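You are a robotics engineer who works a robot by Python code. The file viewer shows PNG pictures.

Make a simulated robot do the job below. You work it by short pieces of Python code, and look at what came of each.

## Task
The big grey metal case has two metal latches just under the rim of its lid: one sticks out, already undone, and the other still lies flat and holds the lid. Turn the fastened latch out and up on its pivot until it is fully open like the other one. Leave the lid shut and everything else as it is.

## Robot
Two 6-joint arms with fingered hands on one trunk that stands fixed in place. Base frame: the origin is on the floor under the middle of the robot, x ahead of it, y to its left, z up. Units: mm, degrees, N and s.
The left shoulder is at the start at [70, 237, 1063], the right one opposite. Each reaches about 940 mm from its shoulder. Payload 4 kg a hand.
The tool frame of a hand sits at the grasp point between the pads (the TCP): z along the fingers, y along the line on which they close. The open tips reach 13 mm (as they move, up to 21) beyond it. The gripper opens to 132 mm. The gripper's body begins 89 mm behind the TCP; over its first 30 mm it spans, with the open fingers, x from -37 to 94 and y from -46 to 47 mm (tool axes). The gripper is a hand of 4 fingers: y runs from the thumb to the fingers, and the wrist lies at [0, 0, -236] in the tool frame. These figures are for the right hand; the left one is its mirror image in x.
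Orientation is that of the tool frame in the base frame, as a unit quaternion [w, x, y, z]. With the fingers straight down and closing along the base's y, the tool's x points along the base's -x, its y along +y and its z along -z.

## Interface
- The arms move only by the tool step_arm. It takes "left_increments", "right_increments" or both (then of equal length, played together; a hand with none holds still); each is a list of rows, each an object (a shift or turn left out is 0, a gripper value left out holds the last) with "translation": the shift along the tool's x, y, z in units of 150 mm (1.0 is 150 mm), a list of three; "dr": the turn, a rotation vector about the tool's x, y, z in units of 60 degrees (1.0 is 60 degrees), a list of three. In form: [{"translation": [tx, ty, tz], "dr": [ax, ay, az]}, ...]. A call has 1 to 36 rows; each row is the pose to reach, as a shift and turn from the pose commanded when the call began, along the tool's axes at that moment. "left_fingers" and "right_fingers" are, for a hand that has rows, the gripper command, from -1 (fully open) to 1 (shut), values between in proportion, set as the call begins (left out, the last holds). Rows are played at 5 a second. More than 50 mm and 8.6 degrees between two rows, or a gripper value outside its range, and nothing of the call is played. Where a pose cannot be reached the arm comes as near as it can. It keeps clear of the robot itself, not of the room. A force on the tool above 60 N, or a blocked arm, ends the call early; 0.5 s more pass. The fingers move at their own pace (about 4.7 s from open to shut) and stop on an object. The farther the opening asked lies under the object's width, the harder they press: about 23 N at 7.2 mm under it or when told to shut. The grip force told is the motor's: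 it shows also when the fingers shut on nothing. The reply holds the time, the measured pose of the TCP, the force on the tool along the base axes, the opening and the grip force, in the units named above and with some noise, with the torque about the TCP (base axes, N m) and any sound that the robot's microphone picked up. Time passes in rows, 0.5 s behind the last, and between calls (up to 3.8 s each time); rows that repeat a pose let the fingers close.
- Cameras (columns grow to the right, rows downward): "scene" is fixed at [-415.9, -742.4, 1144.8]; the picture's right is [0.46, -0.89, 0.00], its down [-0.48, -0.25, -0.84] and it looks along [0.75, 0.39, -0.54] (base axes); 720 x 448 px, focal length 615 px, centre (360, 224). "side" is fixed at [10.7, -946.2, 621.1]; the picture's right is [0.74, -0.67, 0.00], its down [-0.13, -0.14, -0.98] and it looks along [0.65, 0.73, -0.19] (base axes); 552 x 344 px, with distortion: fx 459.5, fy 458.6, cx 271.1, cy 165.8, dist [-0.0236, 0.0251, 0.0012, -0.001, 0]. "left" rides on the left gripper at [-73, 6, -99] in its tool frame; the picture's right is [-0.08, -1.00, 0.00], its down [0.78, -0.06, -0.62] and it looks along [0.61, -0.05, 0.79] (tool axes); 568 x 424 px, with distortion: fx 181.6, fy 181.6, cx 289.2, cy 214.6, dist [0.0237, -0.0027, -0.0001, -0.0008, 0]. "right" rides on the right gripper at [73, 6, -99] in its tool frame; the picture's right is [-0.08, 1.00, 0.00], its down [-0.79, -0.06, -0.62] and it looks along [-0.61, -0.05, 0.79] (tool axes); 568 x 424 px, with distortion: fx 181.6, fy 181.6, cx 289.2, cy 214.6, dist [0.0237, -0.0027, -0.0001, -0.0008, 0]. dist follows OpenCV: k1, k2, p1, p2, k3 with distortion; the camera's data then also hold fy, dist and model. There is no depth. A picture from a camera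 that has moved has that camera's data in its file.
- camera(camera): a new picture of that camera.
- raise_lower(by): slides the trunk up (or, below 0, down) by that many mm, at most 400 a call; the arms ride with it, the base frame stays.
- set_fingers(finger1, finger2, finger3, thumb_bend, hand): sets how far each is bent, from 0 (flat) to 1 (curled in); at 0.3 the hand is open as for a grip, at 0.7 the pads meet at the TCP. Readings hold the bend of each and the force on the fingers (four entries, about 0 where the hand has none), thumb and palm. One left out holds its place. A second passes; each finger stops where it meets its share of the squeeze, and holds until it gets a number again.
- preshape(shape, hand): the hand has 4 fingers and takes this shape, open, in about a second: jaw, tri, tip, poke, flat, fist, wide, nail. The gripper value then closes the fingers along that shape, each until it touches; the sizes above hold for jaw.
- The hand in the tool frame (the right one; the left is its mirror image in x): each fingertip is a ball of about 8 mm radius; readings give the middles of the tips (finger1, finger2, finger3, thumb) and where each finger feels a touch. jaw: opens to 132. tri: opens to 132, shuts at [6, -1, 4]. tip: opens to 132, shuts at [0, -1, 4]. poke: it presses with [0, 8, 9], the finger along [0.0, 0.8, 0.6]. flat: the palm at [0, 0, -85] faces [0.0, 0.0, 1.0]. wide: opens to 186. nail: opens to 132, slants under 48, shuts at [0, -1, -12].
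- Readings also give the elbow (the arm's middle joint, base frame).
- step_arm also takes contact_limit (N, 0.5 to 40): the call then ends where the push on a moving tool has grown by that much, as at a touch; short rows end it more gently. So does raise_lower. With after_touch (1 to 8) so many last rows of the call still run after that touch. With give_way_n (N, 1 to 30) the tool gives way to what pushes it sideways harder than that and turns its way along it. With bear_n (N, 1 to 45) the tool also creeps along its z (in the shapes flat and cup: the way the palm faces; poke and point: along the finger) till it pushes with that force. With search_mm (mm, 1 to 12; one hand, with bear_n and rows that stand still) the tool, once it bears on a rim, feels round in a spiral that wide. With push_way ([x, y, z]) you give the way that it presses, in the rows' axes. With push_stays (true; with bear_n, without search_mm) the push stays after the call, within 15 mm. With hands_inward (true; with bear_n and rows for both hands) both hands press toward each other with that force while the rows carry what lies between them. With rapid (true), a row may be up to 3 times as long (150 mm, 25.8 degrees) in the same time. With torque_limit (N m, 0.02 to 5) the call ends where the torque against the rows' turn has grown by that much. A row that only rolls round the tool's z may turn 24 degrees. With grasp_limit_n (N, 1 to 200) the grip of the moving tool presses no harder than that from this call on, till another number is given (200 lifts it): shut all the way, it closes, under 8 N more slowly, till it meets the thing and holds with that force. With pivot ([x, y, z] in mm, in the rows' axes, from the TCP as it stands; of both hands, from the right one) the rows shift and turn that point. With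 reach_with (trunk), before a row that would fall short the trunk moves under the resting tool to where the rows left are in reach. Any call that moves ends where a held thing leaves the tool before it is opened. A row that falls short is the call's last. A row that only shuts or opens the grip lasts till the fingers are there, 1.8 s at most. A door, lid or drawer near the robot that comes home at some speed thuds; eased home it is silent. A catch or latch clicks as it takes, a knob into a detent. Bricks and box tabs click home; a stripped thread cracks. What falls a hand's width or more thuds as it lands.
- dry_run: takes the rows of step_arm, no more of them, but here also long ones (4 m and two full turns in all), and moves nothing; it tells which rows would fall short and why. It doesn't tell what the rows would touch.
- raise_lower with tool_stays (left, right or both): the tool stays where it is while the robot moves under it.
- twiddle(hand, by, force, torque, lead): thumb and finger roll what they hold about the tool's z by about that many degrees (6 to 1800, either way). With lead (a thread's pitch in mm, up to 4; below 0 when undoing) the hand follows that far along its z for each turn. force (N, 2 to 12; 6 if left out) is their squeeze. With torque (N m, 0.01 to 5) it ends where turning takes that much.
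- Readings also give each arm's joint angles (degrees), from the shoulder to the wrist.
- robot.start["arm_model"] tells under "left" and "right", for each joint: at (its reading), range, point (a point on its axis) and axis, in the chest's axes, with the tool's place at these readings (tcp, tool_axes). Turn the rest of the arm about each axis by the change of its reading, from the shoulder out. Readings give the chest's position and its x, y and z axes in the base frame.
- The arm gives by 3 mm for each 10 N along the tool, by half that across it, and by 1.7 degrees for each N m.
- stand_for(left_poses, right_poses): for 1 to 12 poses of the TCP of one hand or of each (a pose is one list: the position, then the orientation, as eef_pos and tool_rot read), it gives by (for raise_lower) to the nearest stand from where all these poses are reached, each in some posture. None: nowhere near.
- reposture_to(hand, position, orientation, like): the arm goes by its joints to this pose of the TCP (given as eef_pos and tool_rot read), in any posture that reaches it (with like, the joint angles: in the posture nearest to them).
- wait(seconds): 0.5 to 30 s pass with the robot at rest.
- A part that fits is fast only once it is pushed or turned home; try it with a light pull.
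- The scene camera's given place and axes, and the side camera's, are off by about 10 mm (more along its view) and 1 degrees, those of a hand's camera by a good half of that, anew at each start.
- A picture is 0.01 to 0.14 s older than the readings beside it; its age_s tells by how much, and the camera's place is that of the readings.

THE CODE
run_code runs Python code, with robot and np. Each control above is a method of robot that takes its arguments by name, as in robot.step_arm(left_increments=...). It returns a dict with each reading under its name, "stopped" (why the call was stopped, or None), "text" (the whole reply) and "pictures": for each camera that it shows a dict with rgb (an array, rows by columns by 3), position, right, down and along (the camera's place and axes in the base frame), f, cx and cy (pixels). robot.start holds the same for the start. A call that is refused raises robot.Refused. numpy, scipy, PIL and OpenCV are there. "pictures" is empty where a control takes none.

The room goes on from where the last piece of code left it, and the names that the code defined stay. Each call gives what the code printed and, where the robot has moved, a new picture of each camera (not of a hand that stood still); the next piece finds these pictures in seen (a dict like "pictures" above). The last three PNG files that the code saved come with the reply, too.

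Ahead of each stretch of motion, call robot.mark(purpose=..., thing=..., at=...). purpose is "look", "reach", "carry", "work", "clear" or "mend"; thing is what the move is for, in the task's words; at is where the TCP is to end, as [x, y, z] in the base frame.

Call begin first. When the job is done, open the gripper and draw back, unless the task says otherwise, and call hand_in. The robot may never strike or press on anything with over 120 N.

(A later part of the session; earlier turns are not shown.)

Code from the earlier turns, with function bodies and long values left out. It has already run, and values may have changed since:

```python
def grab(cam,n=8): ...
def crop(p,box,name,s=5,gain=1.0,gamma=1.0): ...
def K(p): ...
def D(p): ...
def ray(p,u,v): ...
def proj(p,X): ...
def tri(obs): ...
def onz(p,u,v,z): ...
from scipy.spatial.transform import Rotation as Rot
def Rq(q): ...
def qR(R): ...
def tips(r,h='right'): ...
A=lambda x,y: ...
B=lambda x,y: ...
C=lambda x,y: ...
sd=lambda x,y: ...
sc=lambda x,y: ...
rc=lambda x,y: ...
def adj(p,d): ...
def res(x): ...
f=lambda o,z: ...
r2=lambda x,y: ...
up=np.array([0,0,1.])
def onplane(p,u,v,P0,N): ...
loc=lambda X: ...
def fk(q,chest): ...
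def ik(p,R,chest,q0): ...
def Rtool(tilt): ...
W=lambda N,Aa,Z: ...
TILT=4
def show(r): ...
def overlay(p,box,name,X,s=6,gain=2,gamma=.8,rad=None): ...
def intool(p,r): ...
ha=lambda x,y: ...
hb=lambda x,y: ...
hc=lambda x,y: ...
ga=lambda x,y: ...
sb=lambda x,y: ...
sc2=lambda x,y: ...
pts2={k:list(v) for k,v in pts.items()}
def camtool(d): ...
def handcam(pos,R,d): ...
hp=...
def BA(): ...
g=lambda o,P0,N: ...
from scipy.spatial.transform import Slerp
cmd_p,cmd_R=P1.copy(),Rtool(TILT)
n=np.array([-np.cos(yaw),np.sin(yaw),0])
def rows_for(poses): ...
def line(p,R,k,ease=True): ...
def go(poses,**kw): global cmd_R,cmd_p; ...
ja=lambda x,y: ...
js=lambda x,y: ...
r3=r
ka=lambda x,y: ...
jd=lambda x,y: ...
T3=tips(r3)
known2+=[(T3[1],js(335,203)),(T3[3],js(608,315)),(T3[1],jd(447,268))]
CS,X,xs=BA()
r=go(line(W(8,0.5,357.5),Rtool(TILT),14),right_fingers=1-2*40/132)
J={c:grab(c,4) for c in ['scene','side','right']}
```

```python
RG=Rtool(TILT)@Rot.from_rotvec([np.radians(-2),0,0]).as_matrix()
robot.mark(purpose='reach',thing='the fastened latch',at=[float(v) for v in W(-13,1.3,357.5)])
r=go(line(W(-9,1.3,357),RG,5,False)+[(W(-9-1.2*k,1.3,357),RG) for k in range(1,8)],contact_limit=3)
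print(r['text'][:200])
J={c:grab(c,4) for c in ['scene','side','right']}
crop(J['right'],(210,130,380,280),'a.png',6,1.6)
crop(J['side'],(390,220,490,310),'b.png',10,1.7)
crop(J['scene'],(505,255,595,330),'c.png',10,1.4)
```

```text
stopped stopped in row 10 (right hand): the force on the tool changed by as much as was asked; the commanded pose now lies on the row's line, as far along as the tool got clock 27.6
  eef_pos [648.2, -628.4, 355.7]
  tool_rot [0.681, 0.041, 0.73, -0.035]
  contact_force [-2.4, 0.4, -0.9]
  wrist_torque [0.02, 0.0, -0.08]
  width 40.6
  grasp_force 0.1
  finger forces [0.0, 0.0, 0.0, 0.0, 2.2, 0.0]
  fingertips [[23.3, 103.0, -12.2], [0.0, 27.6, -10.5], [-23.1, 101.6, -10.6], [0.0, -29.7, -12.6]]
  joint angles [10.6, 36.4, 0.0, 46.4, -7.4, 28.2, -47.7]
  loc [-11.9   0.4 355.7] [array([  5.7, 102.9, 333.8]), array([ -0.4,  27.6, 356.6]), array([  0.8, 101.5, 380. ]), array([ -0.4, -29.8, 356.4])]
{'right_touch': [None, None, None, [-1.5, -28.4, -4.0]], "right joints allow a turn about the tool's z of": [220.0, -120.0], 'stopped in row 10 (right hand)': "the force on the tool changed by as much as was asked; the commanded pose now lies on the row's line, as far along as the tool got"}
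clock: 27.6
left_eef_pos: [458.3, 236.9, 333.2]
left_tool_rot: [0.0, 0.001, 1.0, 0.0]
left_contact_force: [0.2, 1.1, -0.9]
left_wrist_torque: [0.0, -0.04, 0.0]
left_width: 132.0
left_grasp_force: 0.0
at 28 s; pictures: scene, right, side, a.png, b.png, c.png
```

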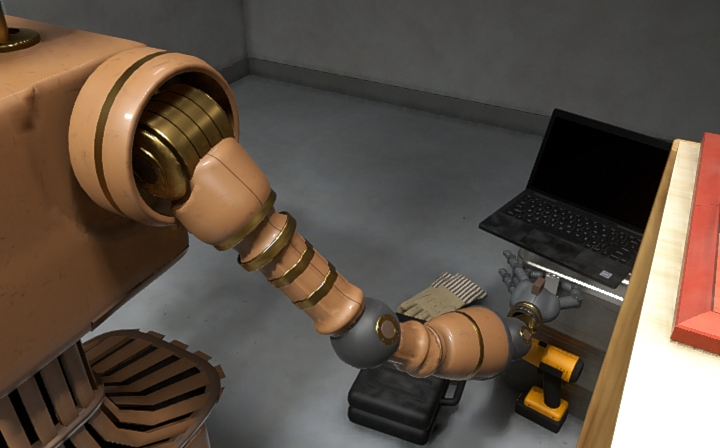

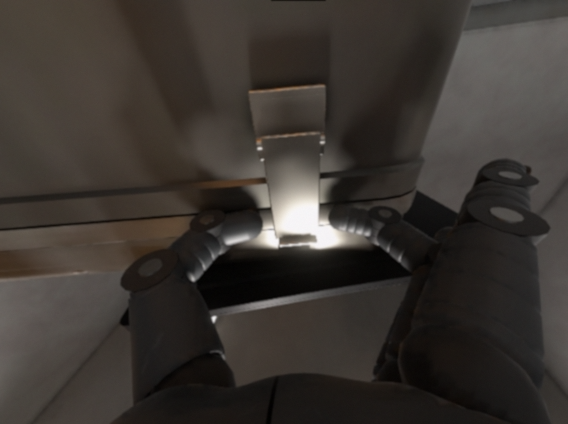

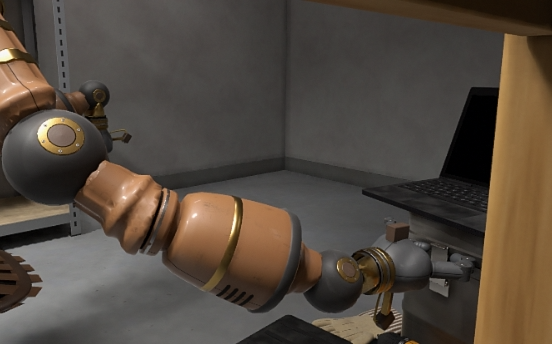

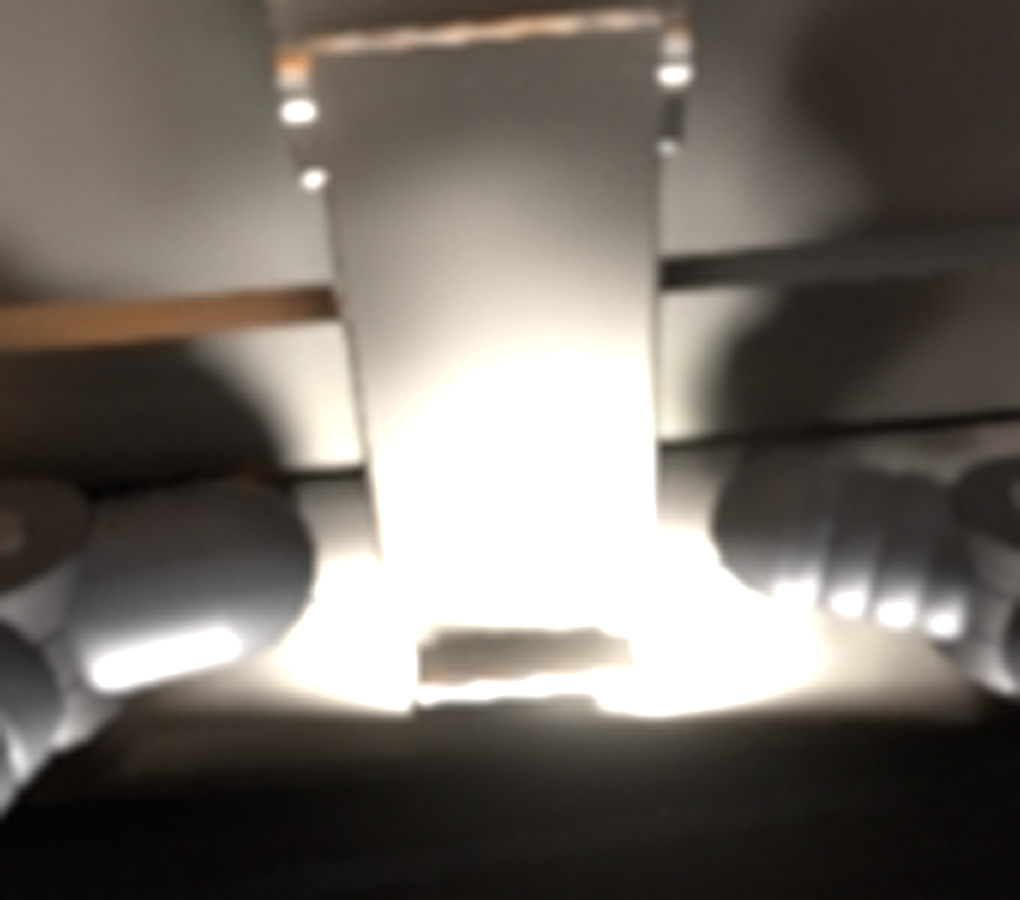

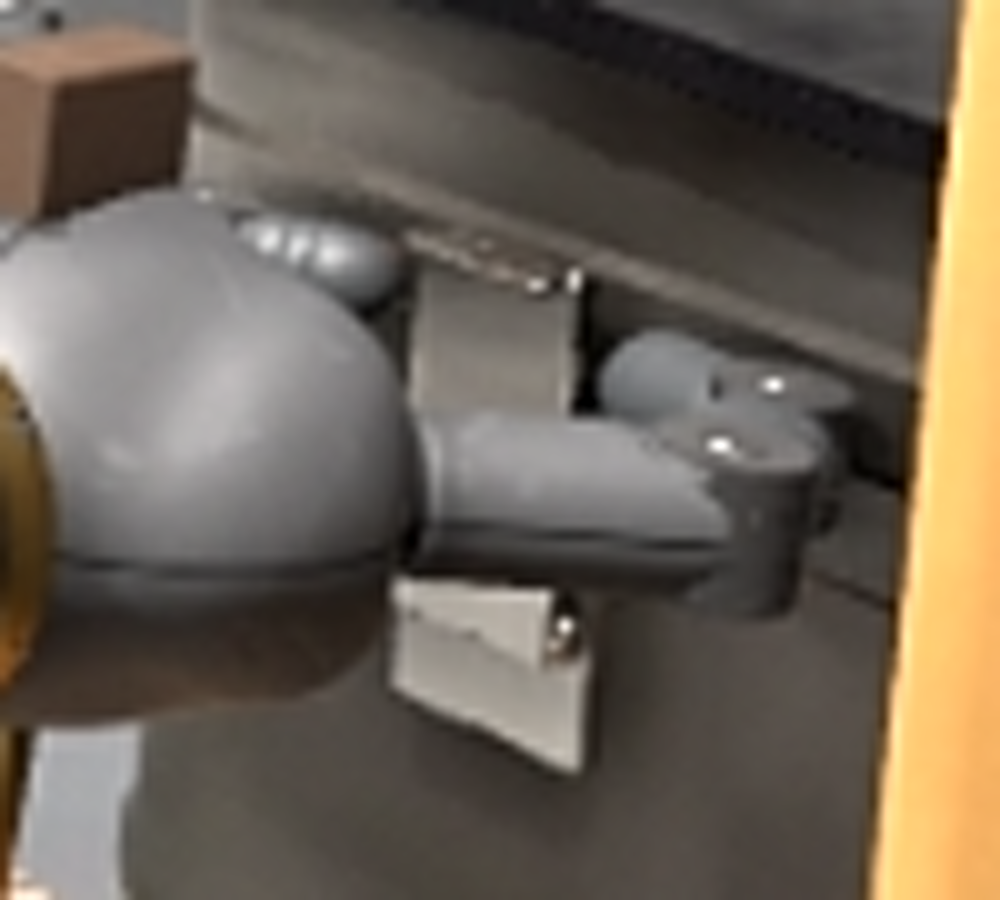

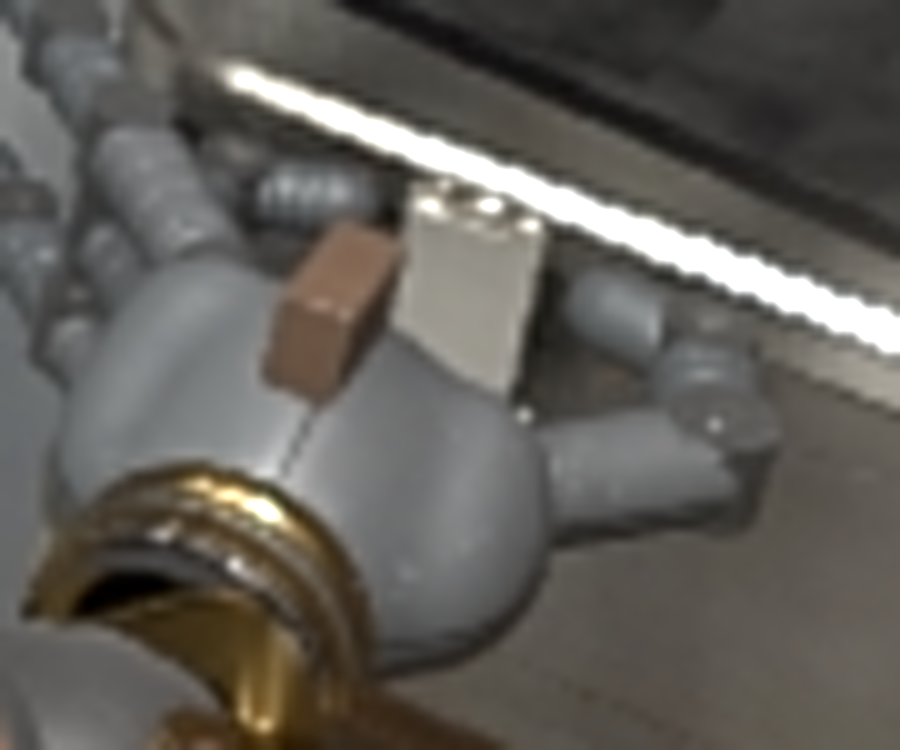

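```python
cmd_R=RG.copy(); cmd_p=W(-12.8,1.3,357)
r=go([(cmd_p.copy(),RG)]*7,right_fingers=1.0,grasp_limit_n=6,bear_n=4)
print([l for l in r['text'].split('\n') if not l.startswith(('left','right_','chest'))])
J={c:grab(c,4) for c in ['scene','side','right']}
crop(J['right'],(210,130,380,280),'a.png',6,1.3)
crop(J['side'],(390,220,490,310),'b.png',10,1.7)
crop(J['scene'],(505,255,595,330),'c.png',10,1.4)
```

```text
stopped None clock 30.8
  eef_pos [648.7, -626.2, 355.2]
  tool_rot [0.681, 0.042, 0.73, -0.037]
  contact_force [-4.5, 2.8, 0.5]
  wrist_torque [-0.01, -0.02, -0.08]
  width 23.8
  grasp_force 6.3
  finger forces [0.0, 6.2, 0.1, 0.0, 8.1, 0.1]
  fingertips [[22.8, 84.5, 2.2], [0.6, 19.7, -10.9], [-23.6, 82.2, 2.6], [-0.1, -22.2, -14.1]]
  joint angles [10.8, 36.2, 0.0, 46.3, -7.4, 28.3, -47.9]
  loc [-12.1   2.6 355.2] [array([ -9.9,  87.2, 332.6]), array([ -0.5,  22. , 355.4]), array([-13.6,  84.9, 378.8]), array([  1.3, -20. , 356.2])]
{'left_mean force': [-0.03, 0.04, -0.17], 'right_mean force': [-4.1, 1.39, 0.5], 'right_touch': [None, [-0.3, 12.8, -10.5], None, [-1.9, -18.1, -8.2]], "right joints allow a turn about the tool's z of": [220.0, -120.0]}
['clock: 30.8', "right joints allow a turn about the tool's z of: [220.0, -120.0]", 'trunk travel left (down, up): [-296.0, 644.0]']
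at 31 s; pictures: scene, right, side, a.png, b.png, c.png
```

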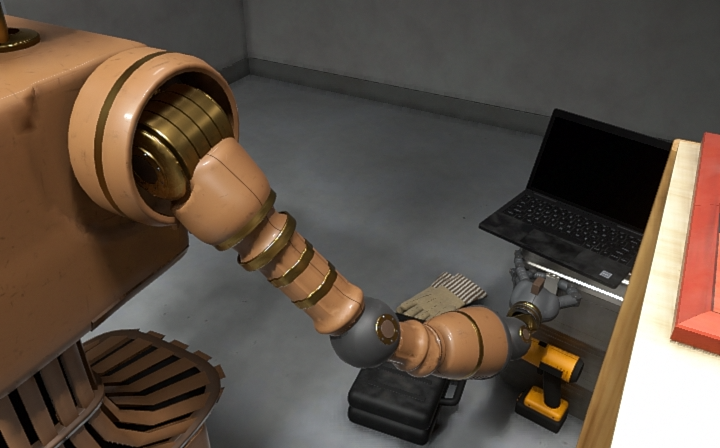

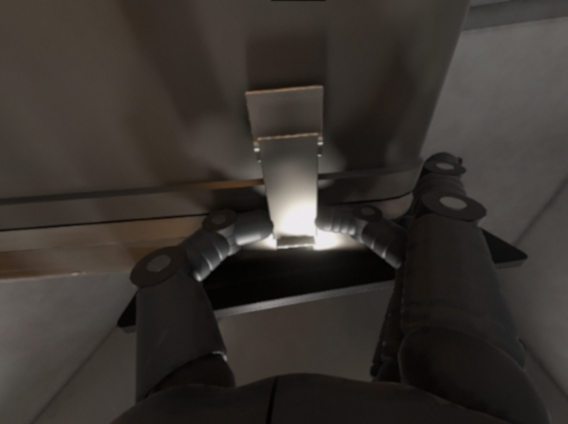

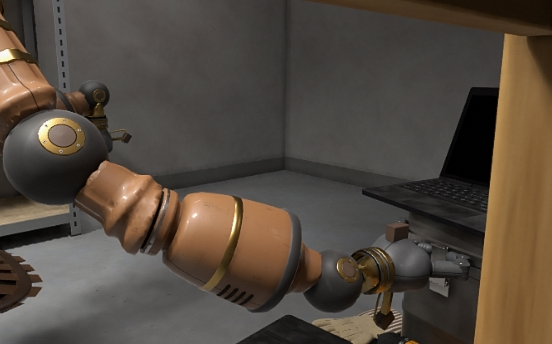

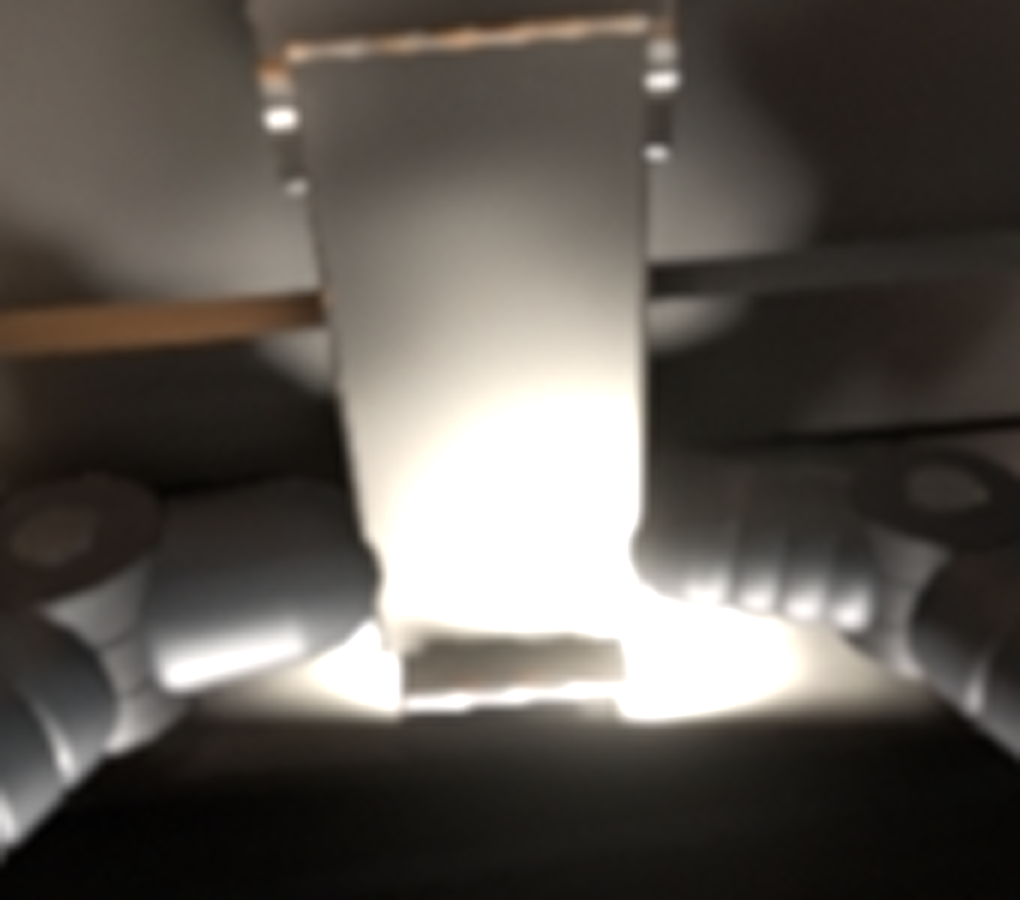

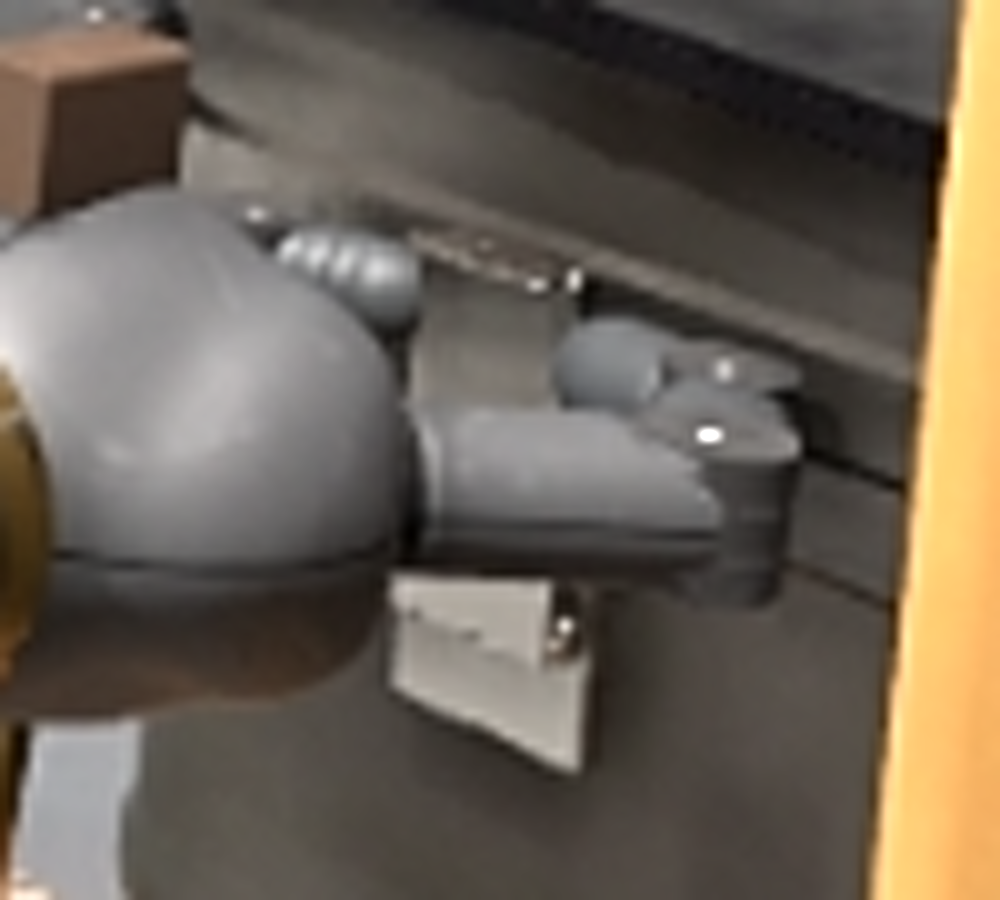

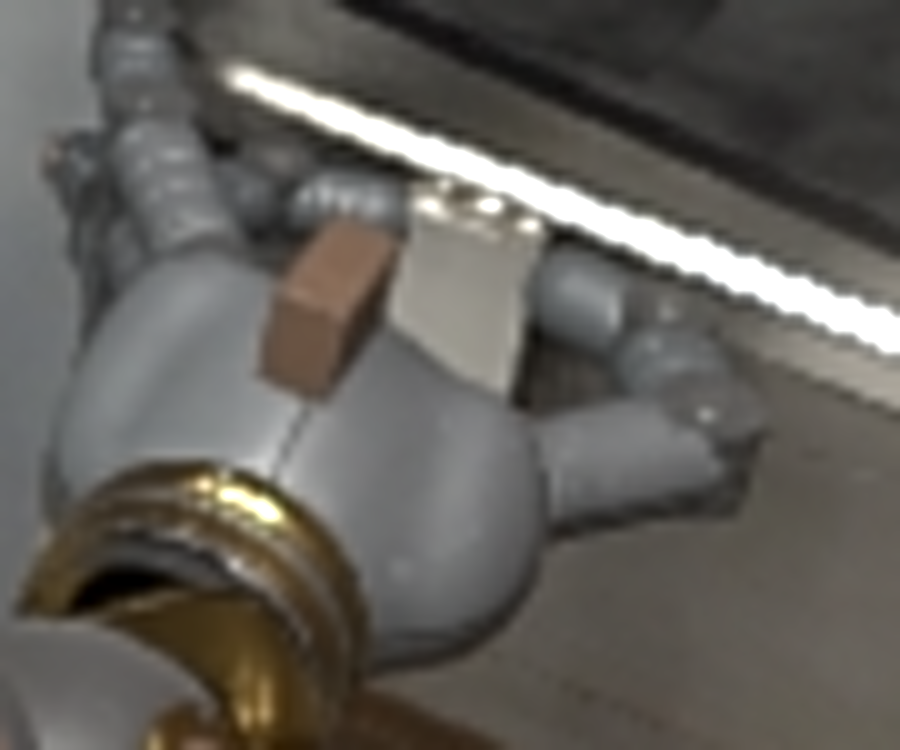

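```python
cmd_p=W(-13,2,355.8); P0=cmd_p.copy()
v0=np.array([2.0,44.3])
def arc(th):
    t=np.radians(th); v=np.array([v0[0]*np.cos(t)+v0[1]*np.sin(t),-v0[0]*np.sin(t)+v0[1]*np.cos(t)])-v0
    return P0+n*v[0]+up*v[1]
robot.mark(purpose='work',thing='the fastened latch',at=[float(v) for v in arc(110)])
r=go([(arc(t),RG) for t in [1.5,4,7,11,15,20,25,30,35,40]])
def look():
    global J
    print([l for l in r['text'].split('\n') if not l.startswith(('left','right_','chest'))])
    J={c:grab(c,4) for c in ['scene','side','right']}
    crop(J['right'],(210,110,380,280),'a.png',6,1.8)
    crop(J['side'],(370,220,490,330),'b.png',8,1.7)
    crop(J['scene'],(500,260,595,345),'c.png',10,1.4)
look()
```

```text
stopped stopped in row 8 (right hand): the held thing left the tool; the commanded pose is now the measured one clock 32.6
  eef_pos [630.7, -624.9, 350.5]
  tool_rot [0.681, 0.04, 0.731, -0.036]
  contact_force [0.4, 0.3, -0.5]
  wrist_torque [-0.01, 0.01, 0.0]
  width 8.3
  grasp_force 0.1
  finger forces [0.1, 0.0, 0.0, 0.0, 0.1, 0.1]
  fingertips [[23.7, 99.9, -10.1], [0.3, 9.7, -11.6], [-22.5, 100.5, -10.1], [0.3, -15.5, -13.3]]
  joint angles [6.5, 37.1, 0.0, 50.1, -2.9, 27.8, -50.4]
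  loc [  5.9   1.3 350.5] [array([ 21.4, 100.8, 327.8]), array([ 17.9,  10.6, 351. ]), array([ 18.2, 101.4, 373.8]), array([ 18.6, -14.7, 351.1])]
{"right joints allow a turn about the tool's z of": [220.0, -120.0], 'stopped in row 8 (right hand)': 'the held thing left the tool; the commanded pose is now the measured one'}
['clock: 32.6', "right joints allow a turn about the tool's z of: [220.0, -120.0]", 'trunk travel left (down, up): [-296.0, 644.0]', 'stopped in row 8 (right hand): the held thing left the tool; the commanded pose is now the measured one']
at 33 s; pictures: scene, right, side, a.png, b.png, c.png
```

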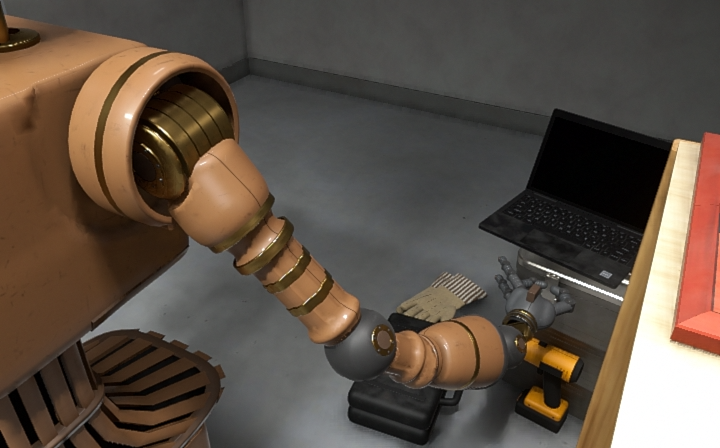

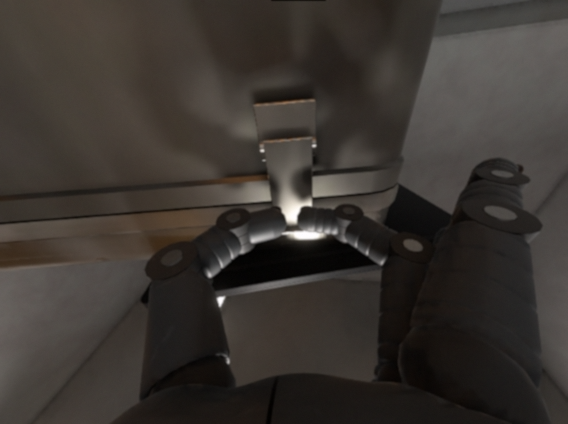

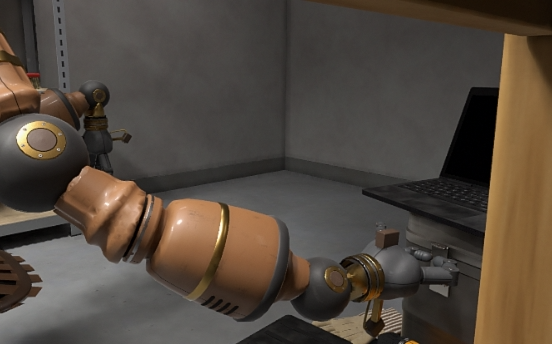

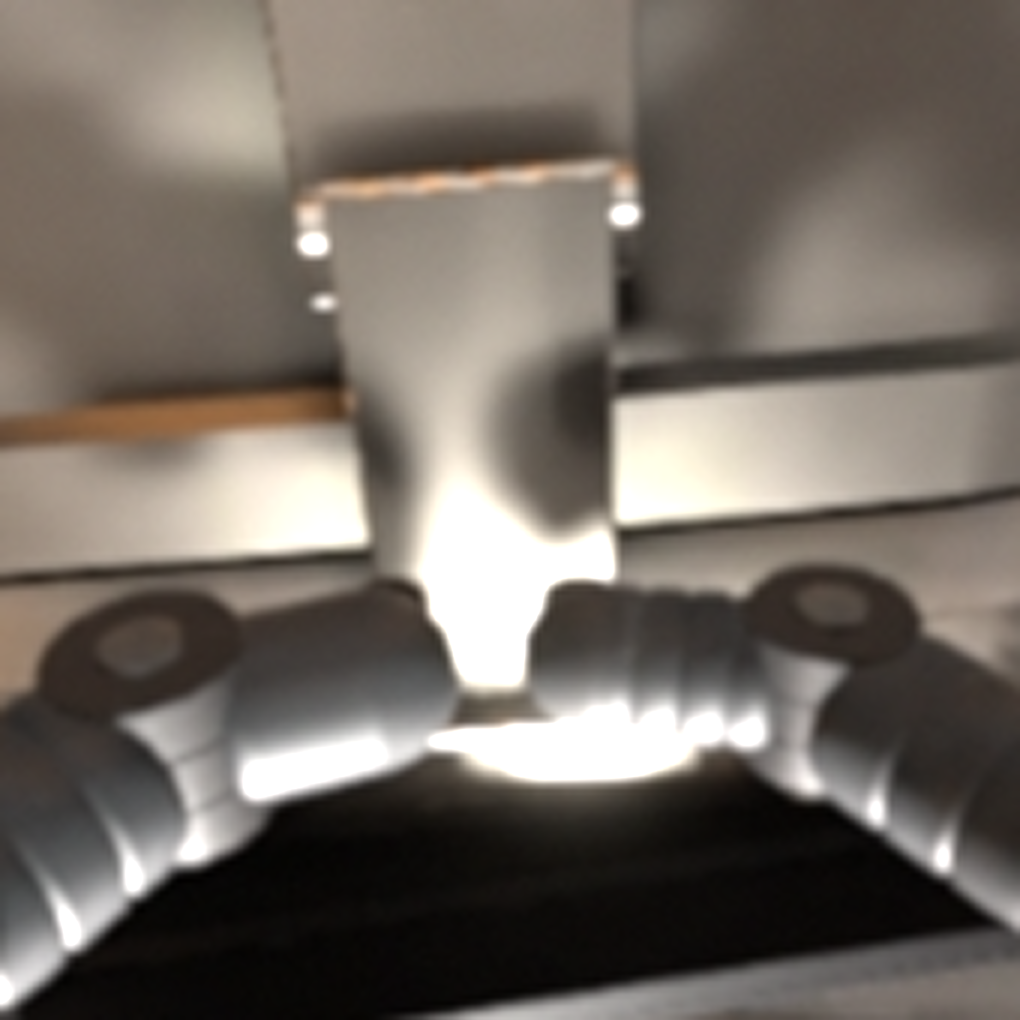

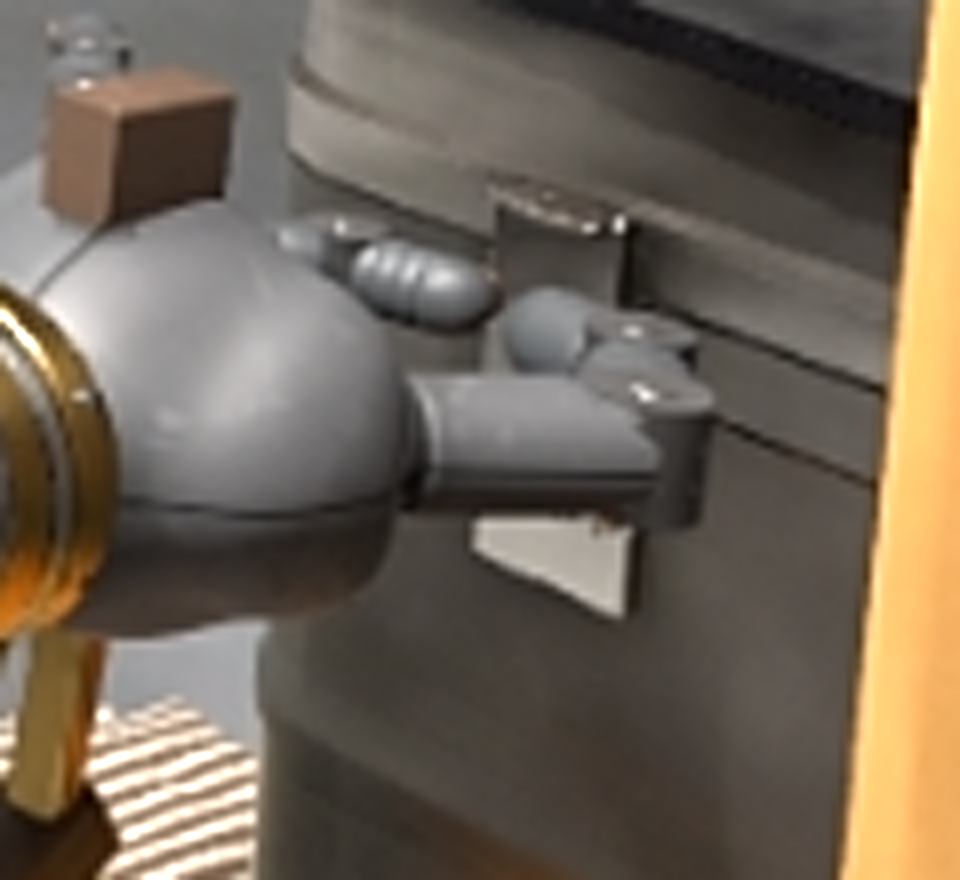

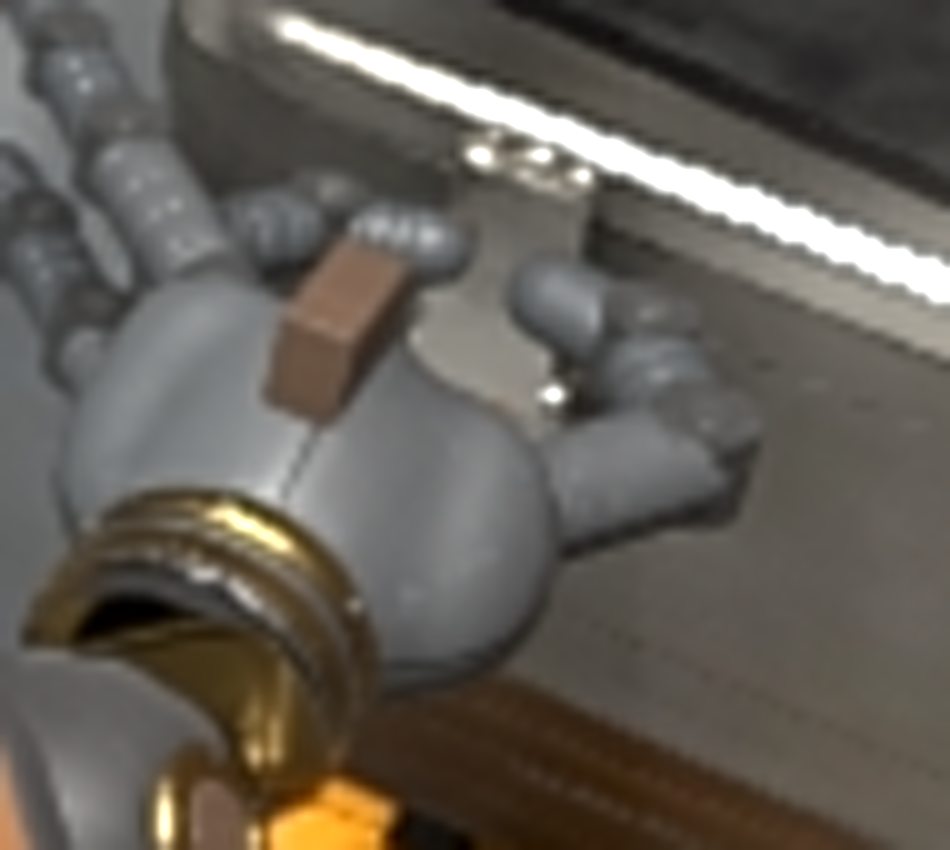

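```python
t3=lambda obs:loc(tri([(CS[c],u,v) for c,u,v in obs])[0])
print('laptop FL bottom',t3([B(547,582),hc(1196,262)]),'top',t3([B(547,570),hc(1190,282)]))
for o in [hc(1000,296),hc(800,312),hc(600,332),hc(260,372),B(700,637),B(800,672),B(905,710)]:
    print('under edge',g(o,W(0,0,409),up))
print('lip',t3([sd(420,268),ka(420,868),ja(427,768),ha(283,1003)]),t3([sd(228,203),ka(609,853),ja(592,755),ha(478,985)]))
print('top back (scene)',[g(sc(*xy),W(0,0,368),up) for xy in [(375,160),(480,185),(575,215),(350,215),(450,255),(540,290),(565,245)]])
print('top back (side)',[g(sd(*xy),W(0,0,368),up) for xy in [(290,185),(455,245),(403,260),(265,215)]])
print('lid wall',[g(o,W(0,0,366),up) for o in [sc(100,8),sc(880,305),sd(0,50),sd(700,300)]])
RT=Rtool(1)@Rot.from_rotvec([np.radians(-4),0,0]).as_matrix()@Rot.from_rotvec([0,0,np.radians(-7)]).as_matrix()
PT=W(-12,3,381)
for nm,v in dict(f2=[0,7,-11],th=[0,-11,-13.5],f3=[-23,101,-11],f3c=[-23,83,2.5],f1c=[23,84,2]).items(): print(nm,loc(PT+RT@np.array(v)))
```

```text
laptop FL bottom [ -7.6 176.5 409.8] top [ -8.  177.4 417. ]
under edge [  7.1 112.7 409. ]
under edge [  9.7  53.7 409. ]
under edge [ 14.8  -6.8 409. ]
under edge [  26.4 -107.3  409. ]
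under edge [  6.3  49.7 409. ]
under edge [ 13.4 -16.4 409. ]
under edge [ 21.2 -76.3 409. ]
lip [  6.7 -11.4 368.4] [  7.6  11.1 367.8]
top back (scene) [array([ -3.2,  10.7, 368. ]), array([ -5.6,   0.5, 368. ]), array([ -6.6,  -9.1, 368. ]), array([  7. ,   9.2, 368. ]), array([  7.2,  -1.4, 368. ]), array([  7.2, -10.9, 368. ]), array([ -1.3, -10.1, 368. ])]
top back (side) [array([ -1.9,  10.7, 368. ]), array([ -1.3, -10.8, 368. ]), array([  7.1, -10.4, 368. ]), array([  8.1,   6.3, 368. ])]
lid wall [array([-13.3,  44.3, 366. ]), array([-13.5, -38.6, 366. ]), array([-16.1,  61.5, 366. ]), array([-13.6, -32. , 366. ])]
f2 [ -0.5   9.2 380.3]
th [  0.7  -8.8 382.6]
f3 [  6.  105.  391.8]
f3c [ -8.8  88.2 393.8]
f1c [ -7.8  83.5 348. ]
at 33 s; pictures: none, as the robot has not moved
```

```python
cmd_R=Rq(r['right_tool_rot']); cmd_p=np.array(r['right_eef_pos'])
tipmid=np.array([0,-2,-12.2])
tcp=lambda N,Z,R,Aa=0.5: W(N,Aa,Z)-R@tipmid
sl=Slerp([0,1],Rot.from_matrix([cmd_R,RT]))
way=[(19,355,.2),(19.5,362,.5),(19.5,370,.8),(17,377.5,1),(11.5,382,1),(5,383,1),(0,382.5,1),(-1.5,381.5,1)]
robot.mark(purpose='mend',thing='the fastened latch',at=[float(v) for v in tcp(-1.5,377,RT)])
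r=go([(tcp(N,Z,sl(t).as_matrix()),sl(t).as_matrix()) for N,Z,t in way],right_fingers=1.0,grasp_limit_n=10,contact_limit=5)
if r['stopped'] is None:
    robot.mark(purpose='reach',thing='the fastened latch',at=[float(v) for v in tcp(-1.5,377,RT)])
    r=go([(tcp(-1.5,381.5-1.1*k,RT),RT) for k in range(1,10)],contact_limit=10)
look()
```

```text
stopped None clock 35.2
  eef_pos [647.7, -626.1, 379.8]
  tool_rot [0.699, -0.014, 0.712, -0.069]
  contact_force [-1.6, 0.9, 0.5]
  wrist_torque [-0.03, 0.02, -0.01]
  width 0.2
  grasp_force 2.6
  finger forces [0.1, 0.0, 0.0, 0.0, 0.1, 0.0]
  fingertips [[22.2, 97.2, -6.1], [-0.3, 5.0, -10.6], [-23.0, 91.3, -2.6], [0.6, -10.3, -13.5]]
  joint angles [9.6, 37.7, 0.0, 48.8, -5.4, 30.4, -55.0]
  loc [-11.    2.6 379.8] [array([  1.7,  95.9, 346.4]), array([ -0.1,   6.9, 379.7]), array([ -2.4,  95.6, 391.9]), array([  1.7,  -8.6, 380.6])]
{"right joints allow a turn about the tool's z of": [220.0, -110.0]}
stopped stopped in row 9 (right hand): the force on the tool changed by as much as was asked; the commanded pose now lies on the row's line, as far along as the tool got clock 38.0
  eef_pos [648.3, -626.9, 377.7]
  tool_rot [0.699, -0.013, 0.712, -0.068]
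  contact_force [-0.8, 0.7, 4.7]
  wrist_torque [0.05, 0.04, 0.0]
  width 0.2
  grasp_force 10.2
  finger forces [0.1, 0.0, 0.0, 0.1, 0.1, 0.0]
  fingertips [[23.0, 83.5, 1.9], [-0.9, 4.0, -11.0], [-23.1, 78.1, 4.6], [-0.2, -8.4, -14.7]]
  joint angles [10.4, 37.3, 0.0, 47.2, -6.1, 31.3, -54.9]
  loc [-11.8   1.9 377.7] [array([ -7.9,  82.1, 345.2]), array([ -0.5,   5.2, 378.3]), array([-11.2,  82.3, 391.6]), array([  2.3,  -7.4, 379.1])]
{"right joints allow a turn about the tool's z of": [220.0, -110.0], 'stopped in row 9 (right hand)': "the force on the tool changed by as much as was asked; the commanded pose now lies on the row's line, as far along as the tool got"}
['clock: 38.0', "right joints allow a turn about the tool's z of: [220.0, -110.0]", 'trunk travel left (down, up): [-296.0, 644.0]', "stopped in row 9 (right hand): the force on the tool changed by as much as was asked; the commanded pose now lies on the row's line, as far along as the tool got"]
at 38 s; pictures: scene, right, side, a.png, b.png, c.png
```

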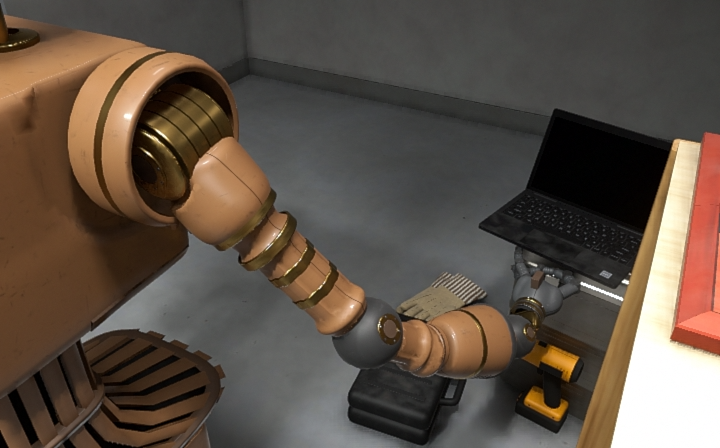

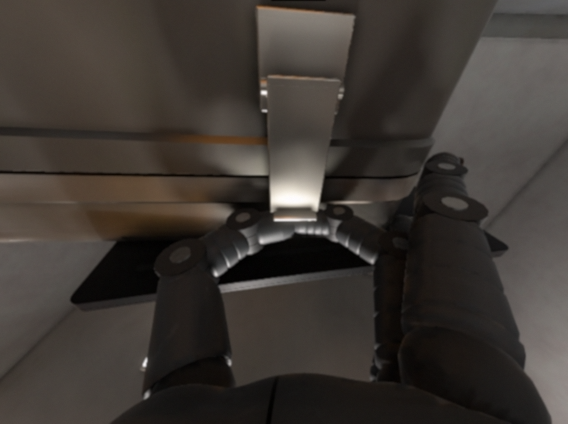

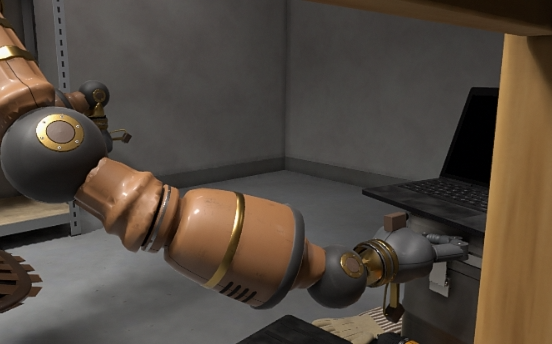

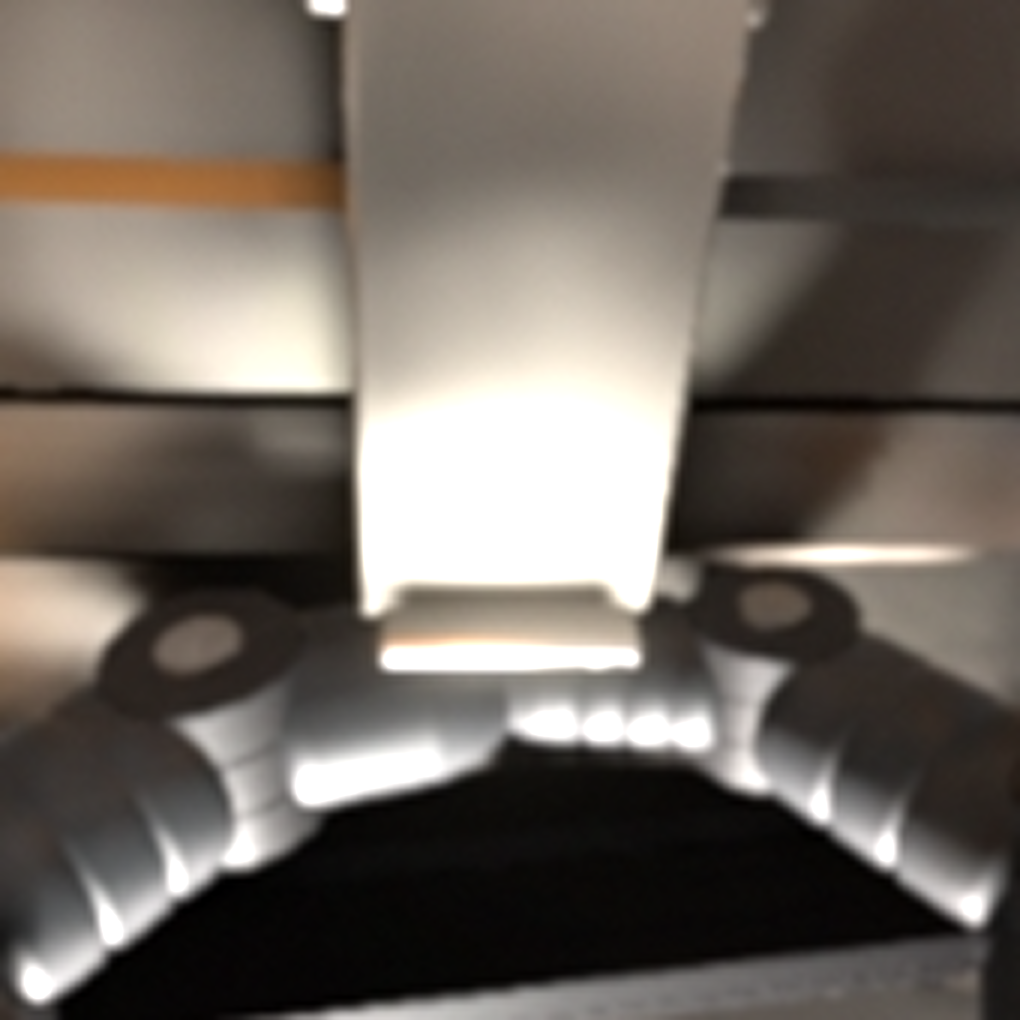

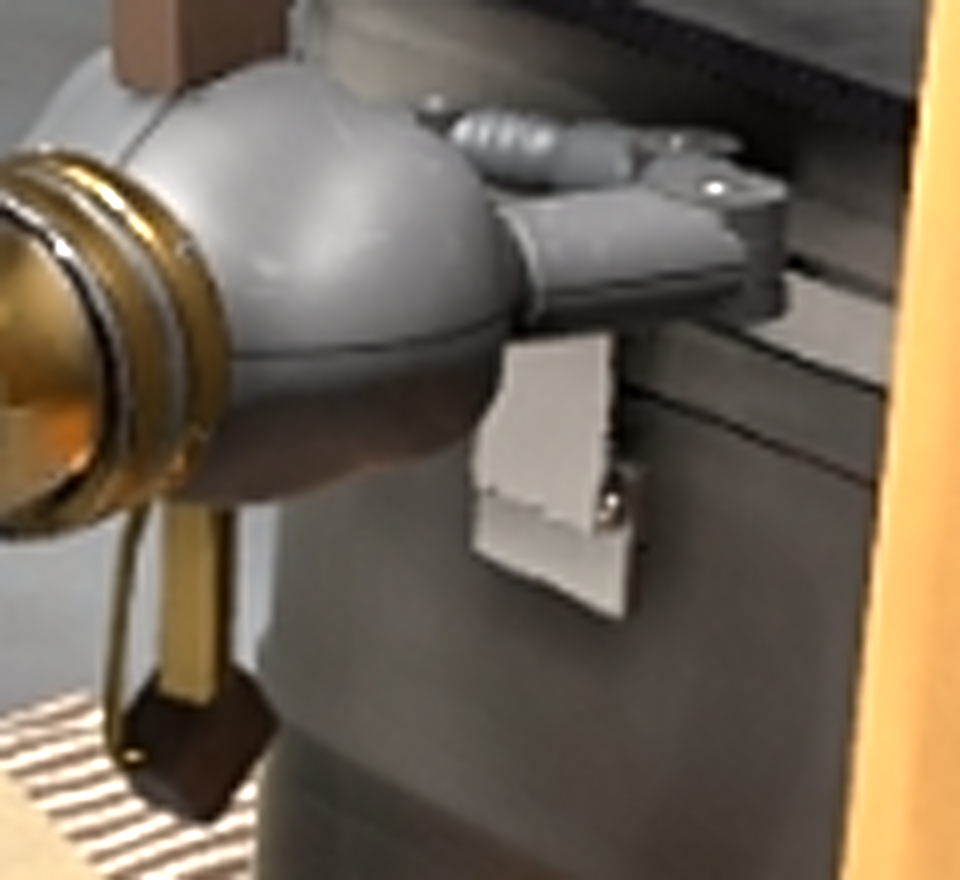

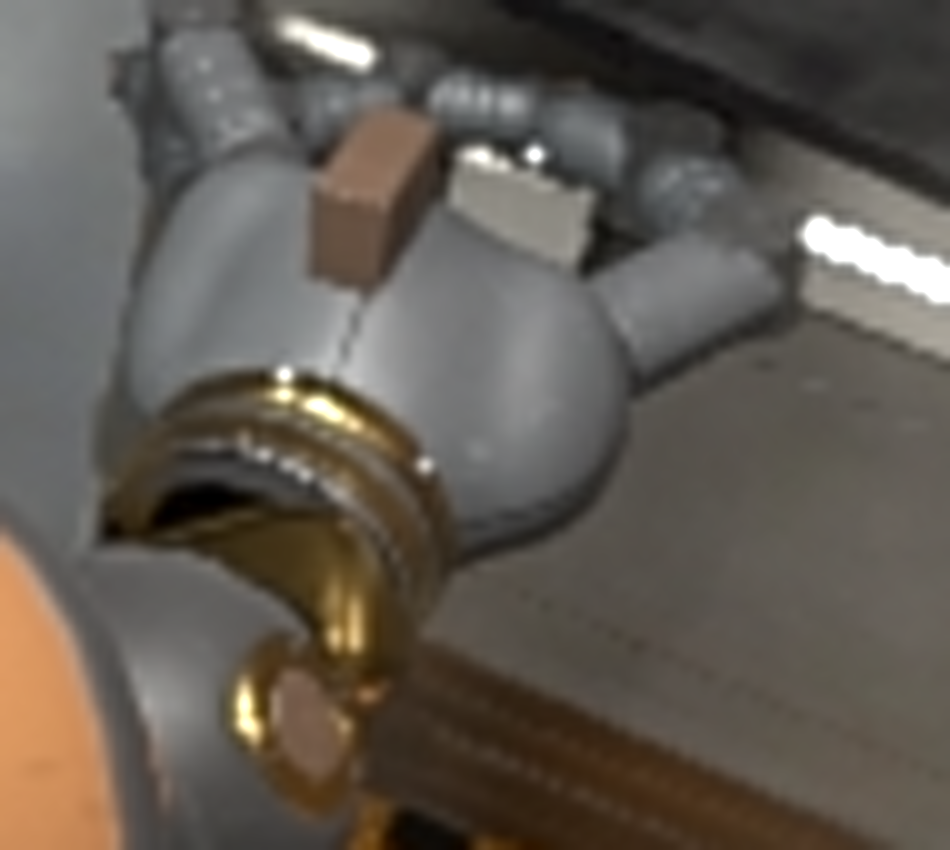

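```python
cmd_R=RT.copy(); cmd_p=tcp(-1.5,378,RT); P0=cmd_p.copy()
v0=np.array([2.5,67.0])
robot.mark(purpose='work',thing='the fastened latch',at=[float(v) for v in arc(40)])
r=go([(arc(t),RT) for t in [0,0.1,0.3,0.8,2,3.5,5.5,7.5,9.5]],bear_n=16,push_way=[float(v) for v in RT.T@(-up)])
look()
```

```text
stopped None clock 40.3
  eef_pos [641.2, -624.6, 375.4]
  tool_rot [0.7, -0.016, 0.711, -0.068]
  contact_force [0.2, -0.6, 14.9]
  wrist_torque [0.05, 0.18, 0.01]
  width 0.2
  grasp_force 9.6
  finger forces [0.1, 20.5, 0.1, 0.1, 0.0, 0.0]
  fingertips [[23.0, 83.5, 1.9], [-1.0, 3.3, -11.1], [-23.1, 78.1, 4.6], [0.2, -9.1, -12.9]]
  joint angles [9.0, 37.5, 0.0, 48.1, -4.7, 31.7, -55.9]
  loc [ -4.4   3.1 375.4] [array([ -0.3,  83.2, 342.6]), array([  6.9,   5.7, 376.1]), array([ -3.5,  83.6, 389. ]), array([  7.8,  -6.8, 376.4])]
{'right_touch': [None, [3.1, 5.4, -10.5], None, None], "right joints allow a turn about the tool's z of": [230.0, -110.0]}
['clock: 40.3', "right joints allow a turn about the tool's z of: [230.0, -110.0]", 'trunk travel left (down, up): [-296.0, 644.0]']
at 40 s; pictures: scene, right, side, a.png, b.png, c.png
```

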